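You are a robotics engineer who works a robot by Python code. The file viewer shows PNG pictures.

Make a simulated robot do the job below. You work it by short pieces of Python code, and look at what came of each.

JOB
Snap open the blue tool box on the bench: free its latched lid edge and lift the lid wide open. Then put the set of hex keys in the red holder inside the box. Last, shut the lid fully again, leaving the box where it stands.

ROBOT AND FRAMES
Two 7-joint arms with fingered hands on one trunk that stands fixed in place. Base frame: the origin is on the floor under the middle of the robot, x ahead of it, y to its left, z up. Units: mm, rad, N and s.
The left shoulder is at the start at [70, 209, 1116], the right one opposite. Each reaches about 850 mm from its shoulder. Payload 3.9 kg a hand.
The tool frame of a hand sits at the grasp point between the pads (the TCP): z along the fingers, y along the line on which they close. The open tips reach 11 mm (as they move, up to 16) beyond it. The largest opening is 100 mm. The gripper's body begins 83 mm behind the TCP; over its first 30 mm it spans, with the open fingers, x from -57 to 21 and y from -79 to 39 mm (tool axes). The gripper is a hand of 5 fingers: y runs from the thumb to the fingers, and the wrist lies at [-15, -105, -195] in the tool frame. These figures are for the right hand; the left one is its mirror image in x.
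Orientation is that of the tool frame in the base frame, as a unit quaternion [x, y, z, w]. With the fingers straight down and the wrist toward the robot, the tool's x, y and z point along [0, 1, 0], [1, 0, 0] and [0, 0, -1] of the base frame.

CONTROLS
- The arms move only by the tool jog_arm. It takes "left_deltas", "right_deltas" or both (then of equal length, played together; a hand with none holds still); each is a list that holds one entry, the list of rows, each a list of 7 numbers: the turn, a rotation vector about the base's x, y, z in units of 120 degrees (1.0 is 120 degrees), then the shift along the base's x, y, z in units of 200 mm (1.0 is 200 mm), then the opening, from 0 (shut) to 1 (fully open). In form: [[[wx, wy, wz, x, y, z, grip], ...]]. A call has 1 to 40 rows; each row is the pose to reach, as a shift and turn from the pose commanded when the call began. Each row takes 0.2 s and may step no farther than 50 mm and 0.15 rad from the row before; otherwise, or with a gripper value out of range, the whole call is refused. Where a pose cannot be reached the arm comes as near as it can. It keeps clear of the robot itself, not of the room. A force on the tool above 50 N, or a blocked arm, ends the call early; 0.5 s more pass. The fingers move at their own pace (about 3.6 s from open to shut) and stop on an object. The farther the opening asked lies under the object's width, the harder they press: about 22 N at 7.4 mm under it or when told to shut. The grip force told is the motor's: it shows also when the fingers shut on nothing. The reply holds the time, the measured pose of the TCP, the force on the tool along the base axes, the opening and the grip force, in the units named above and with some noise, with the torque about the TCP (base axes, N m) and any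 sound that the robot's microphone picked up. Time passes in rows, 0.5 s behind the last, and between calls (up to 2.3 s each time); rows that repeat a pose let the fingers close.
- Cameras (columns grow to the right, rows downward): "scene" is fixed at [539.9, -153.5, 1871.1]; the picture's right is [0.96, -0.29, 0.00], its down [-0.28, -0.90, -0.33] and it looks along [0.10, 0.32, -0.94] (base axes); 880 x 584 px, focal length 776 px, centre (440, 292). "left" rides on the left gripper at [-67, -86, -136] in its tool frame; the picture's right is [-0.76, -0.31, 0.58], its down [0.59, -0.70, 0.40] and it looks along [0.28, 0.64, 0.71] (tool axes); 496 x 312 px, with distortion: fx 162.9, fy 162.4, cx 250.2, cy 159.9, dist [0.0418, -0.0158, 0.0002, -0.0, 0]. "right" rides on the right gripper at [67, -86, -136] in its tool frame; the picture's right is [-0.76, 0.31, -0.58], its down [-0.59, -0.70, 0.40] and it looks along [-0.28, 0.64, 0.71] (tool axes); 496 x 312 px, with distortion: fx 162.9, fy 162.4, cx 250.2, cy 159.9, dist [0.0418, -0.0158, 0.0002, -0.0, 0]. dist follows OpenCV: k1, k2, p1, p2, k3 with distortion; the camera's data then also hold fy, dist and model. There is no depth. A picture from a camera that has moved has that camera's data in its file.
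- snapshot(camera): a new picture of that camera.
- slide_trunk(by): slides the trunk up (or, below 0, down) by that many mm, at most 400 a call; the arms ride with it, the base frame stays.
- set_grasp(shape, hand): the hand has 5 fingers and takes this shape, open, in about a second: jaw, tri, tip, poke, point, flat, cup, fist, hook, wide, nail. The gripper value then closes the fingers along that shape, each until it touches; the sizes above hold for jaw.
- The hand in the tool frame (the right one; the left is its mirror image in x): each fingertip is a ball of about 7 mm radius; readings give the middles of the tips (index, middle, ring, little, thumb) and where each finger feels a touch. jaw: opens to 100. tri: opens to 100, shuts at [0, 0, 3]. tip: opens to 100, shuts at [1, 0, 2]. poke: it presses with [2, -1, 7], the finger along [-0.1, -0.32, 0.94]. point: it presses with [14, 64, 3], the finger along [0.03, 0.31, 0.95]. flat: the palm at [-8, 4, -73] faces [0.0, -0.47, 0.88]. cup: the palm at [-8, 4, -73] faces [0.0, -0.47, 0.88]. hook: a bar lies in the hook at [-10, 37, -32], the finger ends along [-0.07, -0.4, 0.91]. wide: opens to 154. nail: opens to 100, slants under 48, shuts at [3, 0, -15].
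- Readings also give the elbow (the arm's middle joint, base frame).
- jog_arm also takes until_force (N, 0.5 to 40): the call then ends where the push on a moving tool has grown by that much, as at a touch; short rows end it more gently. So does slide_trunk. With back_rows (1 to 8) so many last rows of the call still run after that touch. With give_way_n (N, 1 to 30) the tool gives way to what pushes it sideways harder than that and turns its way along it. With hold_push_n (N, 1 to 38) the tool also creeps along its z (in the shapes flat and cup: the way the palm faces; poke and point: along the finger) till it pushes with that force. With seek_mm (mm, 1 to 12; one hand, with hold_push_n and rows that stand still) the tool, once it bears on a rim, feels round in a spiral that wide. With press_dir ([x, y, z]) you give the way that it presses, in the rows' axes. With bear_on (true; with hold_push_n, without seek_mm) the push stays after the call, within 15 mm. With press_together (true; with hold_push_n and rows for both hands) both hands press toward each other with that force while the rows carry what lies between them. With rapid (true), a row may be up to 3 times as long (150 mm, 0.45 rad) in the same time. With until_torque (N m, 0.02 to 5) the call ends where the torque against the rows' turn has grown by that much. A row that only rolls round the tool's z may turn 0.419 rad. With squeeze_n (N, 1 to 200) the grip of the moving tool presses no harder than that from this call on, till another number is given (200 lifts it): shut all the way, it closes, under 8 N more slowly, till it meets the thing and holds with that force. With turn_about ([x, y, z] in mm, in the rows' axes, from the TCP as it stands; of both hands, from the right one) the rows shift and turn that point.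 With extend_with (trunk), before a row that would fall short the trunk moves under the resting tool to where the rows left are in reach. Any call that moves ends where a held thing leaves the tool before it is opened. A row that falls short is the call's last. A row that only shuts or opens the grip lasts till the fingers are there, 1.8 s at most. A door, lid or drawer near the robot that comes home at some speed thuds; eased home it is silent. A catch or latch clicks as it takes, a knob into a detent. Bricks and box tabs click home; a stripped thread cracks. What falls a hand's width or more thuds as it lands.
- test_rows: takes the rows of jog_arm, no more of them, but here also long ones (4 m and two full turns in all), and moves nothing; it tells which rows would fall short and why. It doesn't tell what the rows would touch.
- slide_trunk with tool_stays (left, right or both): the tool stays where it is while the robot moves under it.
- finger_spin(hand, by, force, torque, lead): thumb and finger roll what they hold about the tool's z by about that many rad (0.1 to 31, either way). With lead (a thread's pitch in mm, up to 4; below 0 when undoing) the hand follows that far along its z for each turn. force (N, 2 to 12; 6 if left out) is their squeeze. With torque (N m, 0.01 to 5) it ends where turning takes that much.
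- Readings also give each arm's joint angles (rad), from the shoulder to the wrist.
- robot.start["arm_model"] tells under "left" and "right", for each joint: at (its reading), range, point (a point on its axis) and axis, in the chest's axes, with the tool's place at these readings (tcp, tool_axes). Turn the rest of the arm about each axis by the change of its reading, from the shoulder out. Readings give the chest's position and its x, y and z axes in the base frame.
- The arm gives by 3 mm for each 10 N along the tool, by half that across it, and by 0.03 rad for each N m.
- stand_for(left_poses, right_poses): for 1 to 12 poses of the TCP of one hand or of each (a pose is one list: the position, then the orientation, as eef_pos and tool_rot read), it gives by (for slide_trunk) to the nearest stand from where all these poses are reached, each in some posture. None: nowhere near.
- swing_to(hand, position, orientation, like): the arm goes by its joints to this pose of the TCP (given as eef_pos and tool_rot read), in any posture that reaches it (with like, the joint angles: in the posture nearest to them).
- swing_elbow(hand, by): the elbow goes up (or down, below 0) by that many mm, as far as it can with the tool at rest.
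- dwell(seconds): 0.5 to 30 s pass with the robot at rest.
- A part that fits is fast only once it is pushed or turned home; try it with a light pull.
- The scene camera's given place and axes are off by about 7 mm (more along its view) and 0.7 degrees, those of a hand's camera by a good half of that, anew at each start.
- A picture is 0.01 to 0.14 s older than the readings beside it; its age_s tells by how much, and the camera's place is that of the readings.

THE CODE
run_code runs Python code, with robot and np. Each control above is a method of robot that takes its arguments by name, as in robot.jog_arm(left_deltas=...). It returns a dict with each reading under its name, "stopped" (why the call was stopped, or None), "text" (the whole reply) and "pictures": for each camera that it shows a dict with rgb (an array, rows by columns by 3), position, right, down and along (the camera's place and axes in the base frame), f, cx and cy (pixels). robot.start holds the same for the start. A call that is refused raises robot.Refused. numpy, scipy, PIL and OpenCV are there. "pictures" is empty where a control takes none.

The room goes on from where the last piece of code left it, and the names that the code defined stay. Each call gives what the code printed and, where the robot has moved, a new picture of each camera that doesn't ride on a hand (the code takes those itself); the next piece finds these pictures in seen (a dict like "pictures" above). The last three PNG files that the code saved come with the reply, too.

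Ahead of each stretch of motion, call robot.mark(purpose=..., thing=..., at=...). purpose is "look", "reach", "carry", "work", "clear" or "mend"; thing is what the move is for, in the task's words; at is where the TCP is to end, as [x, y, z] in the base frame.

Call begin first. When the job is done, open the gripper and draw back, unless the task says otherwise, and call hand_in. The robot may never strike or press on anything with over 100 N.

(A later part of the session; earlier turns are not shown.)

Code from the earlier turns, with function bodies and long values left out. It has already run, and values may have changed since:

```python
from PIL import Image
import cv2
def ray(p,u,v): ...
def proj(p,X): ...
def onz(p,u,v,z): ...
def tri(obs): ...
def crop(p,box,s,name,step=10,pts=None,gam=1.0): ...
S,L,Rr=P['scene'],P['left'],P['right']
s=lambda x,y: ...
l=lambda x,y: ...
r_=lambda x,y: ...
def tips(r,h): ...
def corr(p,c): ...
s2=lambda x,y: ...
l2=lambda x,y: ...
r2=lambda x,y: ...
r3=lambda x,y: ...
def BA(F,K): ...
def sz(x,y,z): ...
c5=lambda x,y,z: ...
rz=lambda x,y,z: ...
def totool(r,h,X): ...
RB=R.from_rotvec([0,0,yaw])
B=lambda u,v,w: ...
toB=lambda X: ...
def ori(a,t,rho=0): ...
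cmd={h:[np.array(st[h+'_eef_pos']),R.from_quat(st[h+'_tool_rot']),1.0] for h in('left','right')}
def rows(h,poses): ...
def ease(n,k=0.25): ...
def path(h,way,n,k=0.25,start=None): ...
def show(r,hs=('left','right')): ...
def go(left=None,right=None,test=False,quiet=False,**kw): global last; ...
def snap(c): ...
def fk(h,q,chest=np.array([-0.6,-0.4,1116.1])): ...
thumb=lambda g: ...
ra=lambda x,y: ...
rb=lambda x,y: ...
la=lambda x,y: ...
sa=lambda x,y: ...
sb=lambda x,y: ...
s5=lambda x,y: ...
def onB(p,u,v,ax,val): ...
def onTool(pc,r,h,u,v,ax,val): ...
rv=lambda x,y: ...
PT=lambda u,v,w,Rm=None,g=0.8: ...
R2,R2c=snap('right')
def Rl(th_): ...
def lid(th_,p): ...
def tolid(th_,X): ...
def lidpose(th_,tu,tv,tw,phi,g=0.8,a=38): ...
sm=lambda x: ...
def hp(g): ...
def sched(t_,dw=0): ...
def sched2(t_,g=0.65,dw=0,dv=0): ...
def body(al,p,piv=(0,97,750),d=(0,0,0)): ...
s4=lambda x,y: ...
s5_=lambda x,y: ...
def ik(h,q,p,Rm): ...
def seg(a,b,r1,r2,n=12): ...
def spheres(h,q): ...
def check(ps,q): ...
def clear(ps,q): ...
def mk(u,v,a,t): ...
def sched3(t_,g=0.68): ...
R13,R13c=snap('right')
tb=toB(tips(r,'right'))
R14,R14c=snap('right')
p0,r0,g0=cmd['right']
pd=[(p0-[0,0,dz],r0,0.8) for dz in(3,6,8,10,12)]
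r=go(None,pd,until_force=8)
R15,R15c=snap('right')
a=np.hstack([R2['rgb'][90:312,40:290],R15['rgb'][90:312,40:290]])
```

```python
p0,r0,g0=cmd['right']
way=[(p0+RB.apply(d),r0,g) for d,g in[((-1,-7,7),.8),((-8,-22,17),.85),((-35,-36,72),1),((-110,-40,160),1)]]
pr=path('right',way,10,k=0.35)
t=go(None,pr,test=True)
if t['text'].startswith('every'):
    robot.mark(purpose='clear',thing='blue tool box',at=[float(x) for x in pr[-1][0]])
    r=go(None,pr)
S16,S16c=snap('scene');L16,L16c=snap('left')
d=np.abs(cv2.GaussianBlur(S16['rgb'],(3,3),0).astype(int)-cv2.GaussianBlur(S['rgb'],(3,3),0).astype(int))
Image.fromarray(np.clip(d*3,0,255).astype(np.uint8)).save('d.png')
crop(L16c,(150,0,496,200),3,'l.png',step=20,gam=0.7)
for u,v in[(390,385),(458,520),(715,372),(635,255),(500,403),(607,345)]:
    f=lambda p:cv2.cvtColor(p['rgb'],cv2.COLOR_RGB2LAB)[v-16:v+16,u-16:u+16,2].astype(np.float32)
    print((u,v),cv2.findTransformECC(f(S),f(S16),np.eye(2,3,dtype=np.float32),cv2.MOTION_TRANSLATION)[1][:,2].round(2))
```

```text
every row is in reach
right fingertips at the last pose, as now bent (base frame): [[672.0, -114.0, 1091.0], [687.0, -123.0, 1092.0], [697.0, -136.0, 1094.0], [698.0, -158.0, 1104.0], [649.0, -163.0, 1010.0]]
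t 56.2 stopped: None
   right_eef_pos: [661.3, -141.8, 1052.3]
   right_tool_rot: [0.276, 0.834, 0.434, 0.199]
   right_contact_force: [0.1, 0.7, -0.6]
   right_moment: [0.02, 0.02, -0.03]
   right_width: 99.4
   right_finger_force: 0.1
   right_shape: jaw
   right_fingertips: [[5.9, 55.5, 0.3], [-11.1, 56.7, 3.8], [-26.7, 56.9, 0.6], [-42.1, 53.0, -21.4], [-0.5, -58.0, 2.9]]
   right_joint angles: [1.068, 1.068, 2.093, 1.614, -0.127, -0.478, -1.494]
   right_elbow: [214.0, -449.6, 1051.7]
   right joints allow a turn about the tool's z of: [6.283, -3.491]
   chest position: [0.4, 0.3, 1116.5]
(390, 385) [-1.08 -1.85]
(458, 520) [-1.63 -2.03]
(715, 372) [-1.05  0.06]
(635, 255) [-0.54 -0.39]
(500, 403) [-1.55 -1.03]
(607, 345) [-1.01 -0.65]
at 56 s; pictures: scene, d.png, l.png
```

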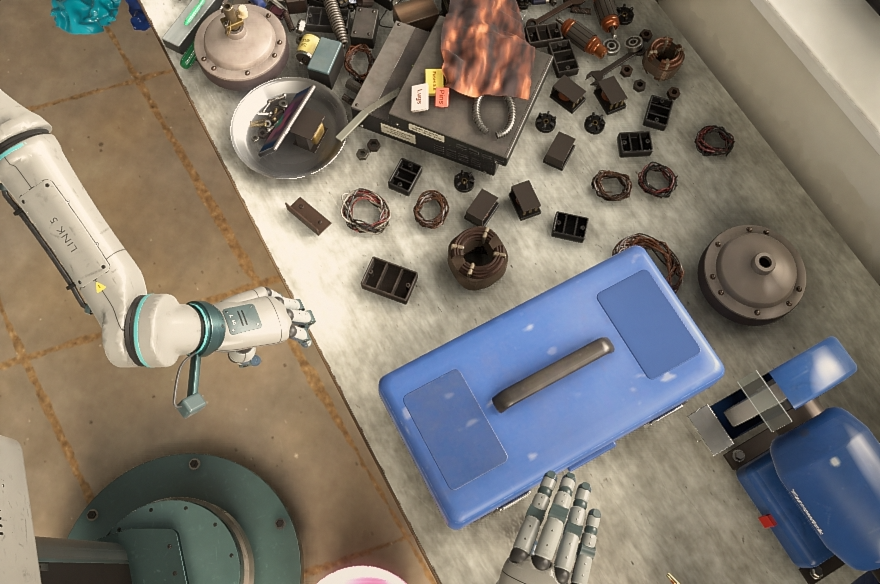

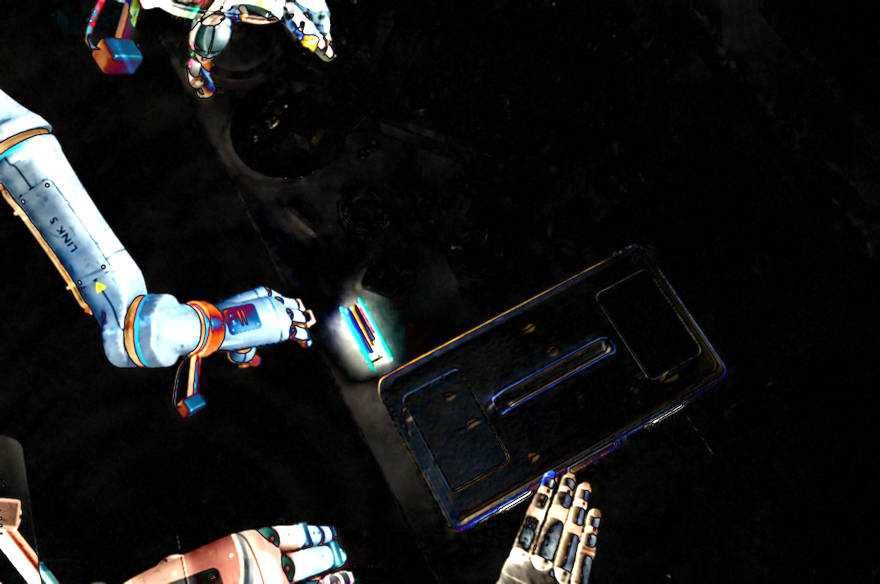

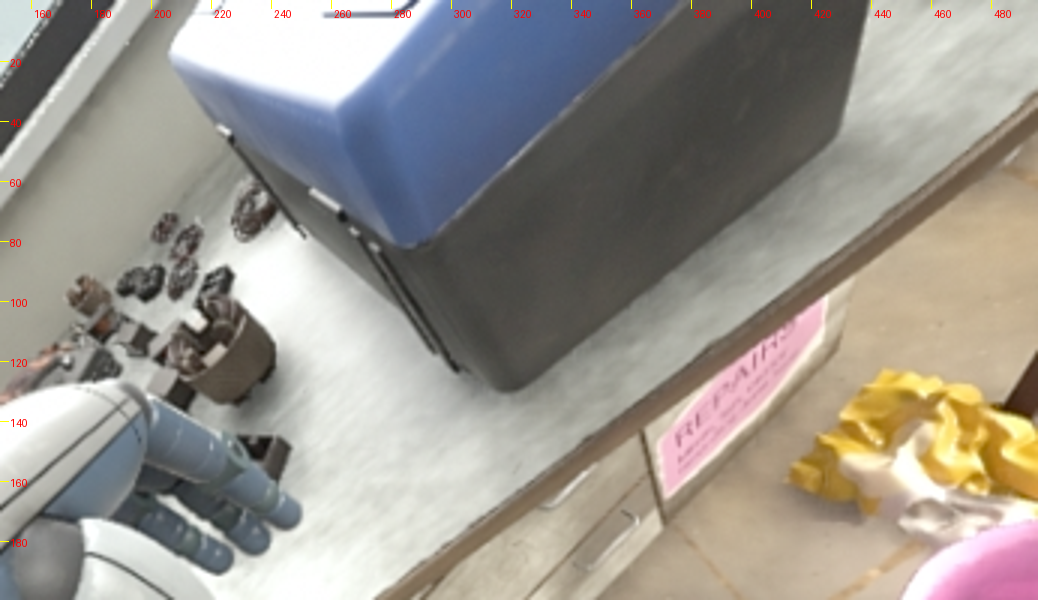

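Request:
hand_in()

```text
Handed in.
```

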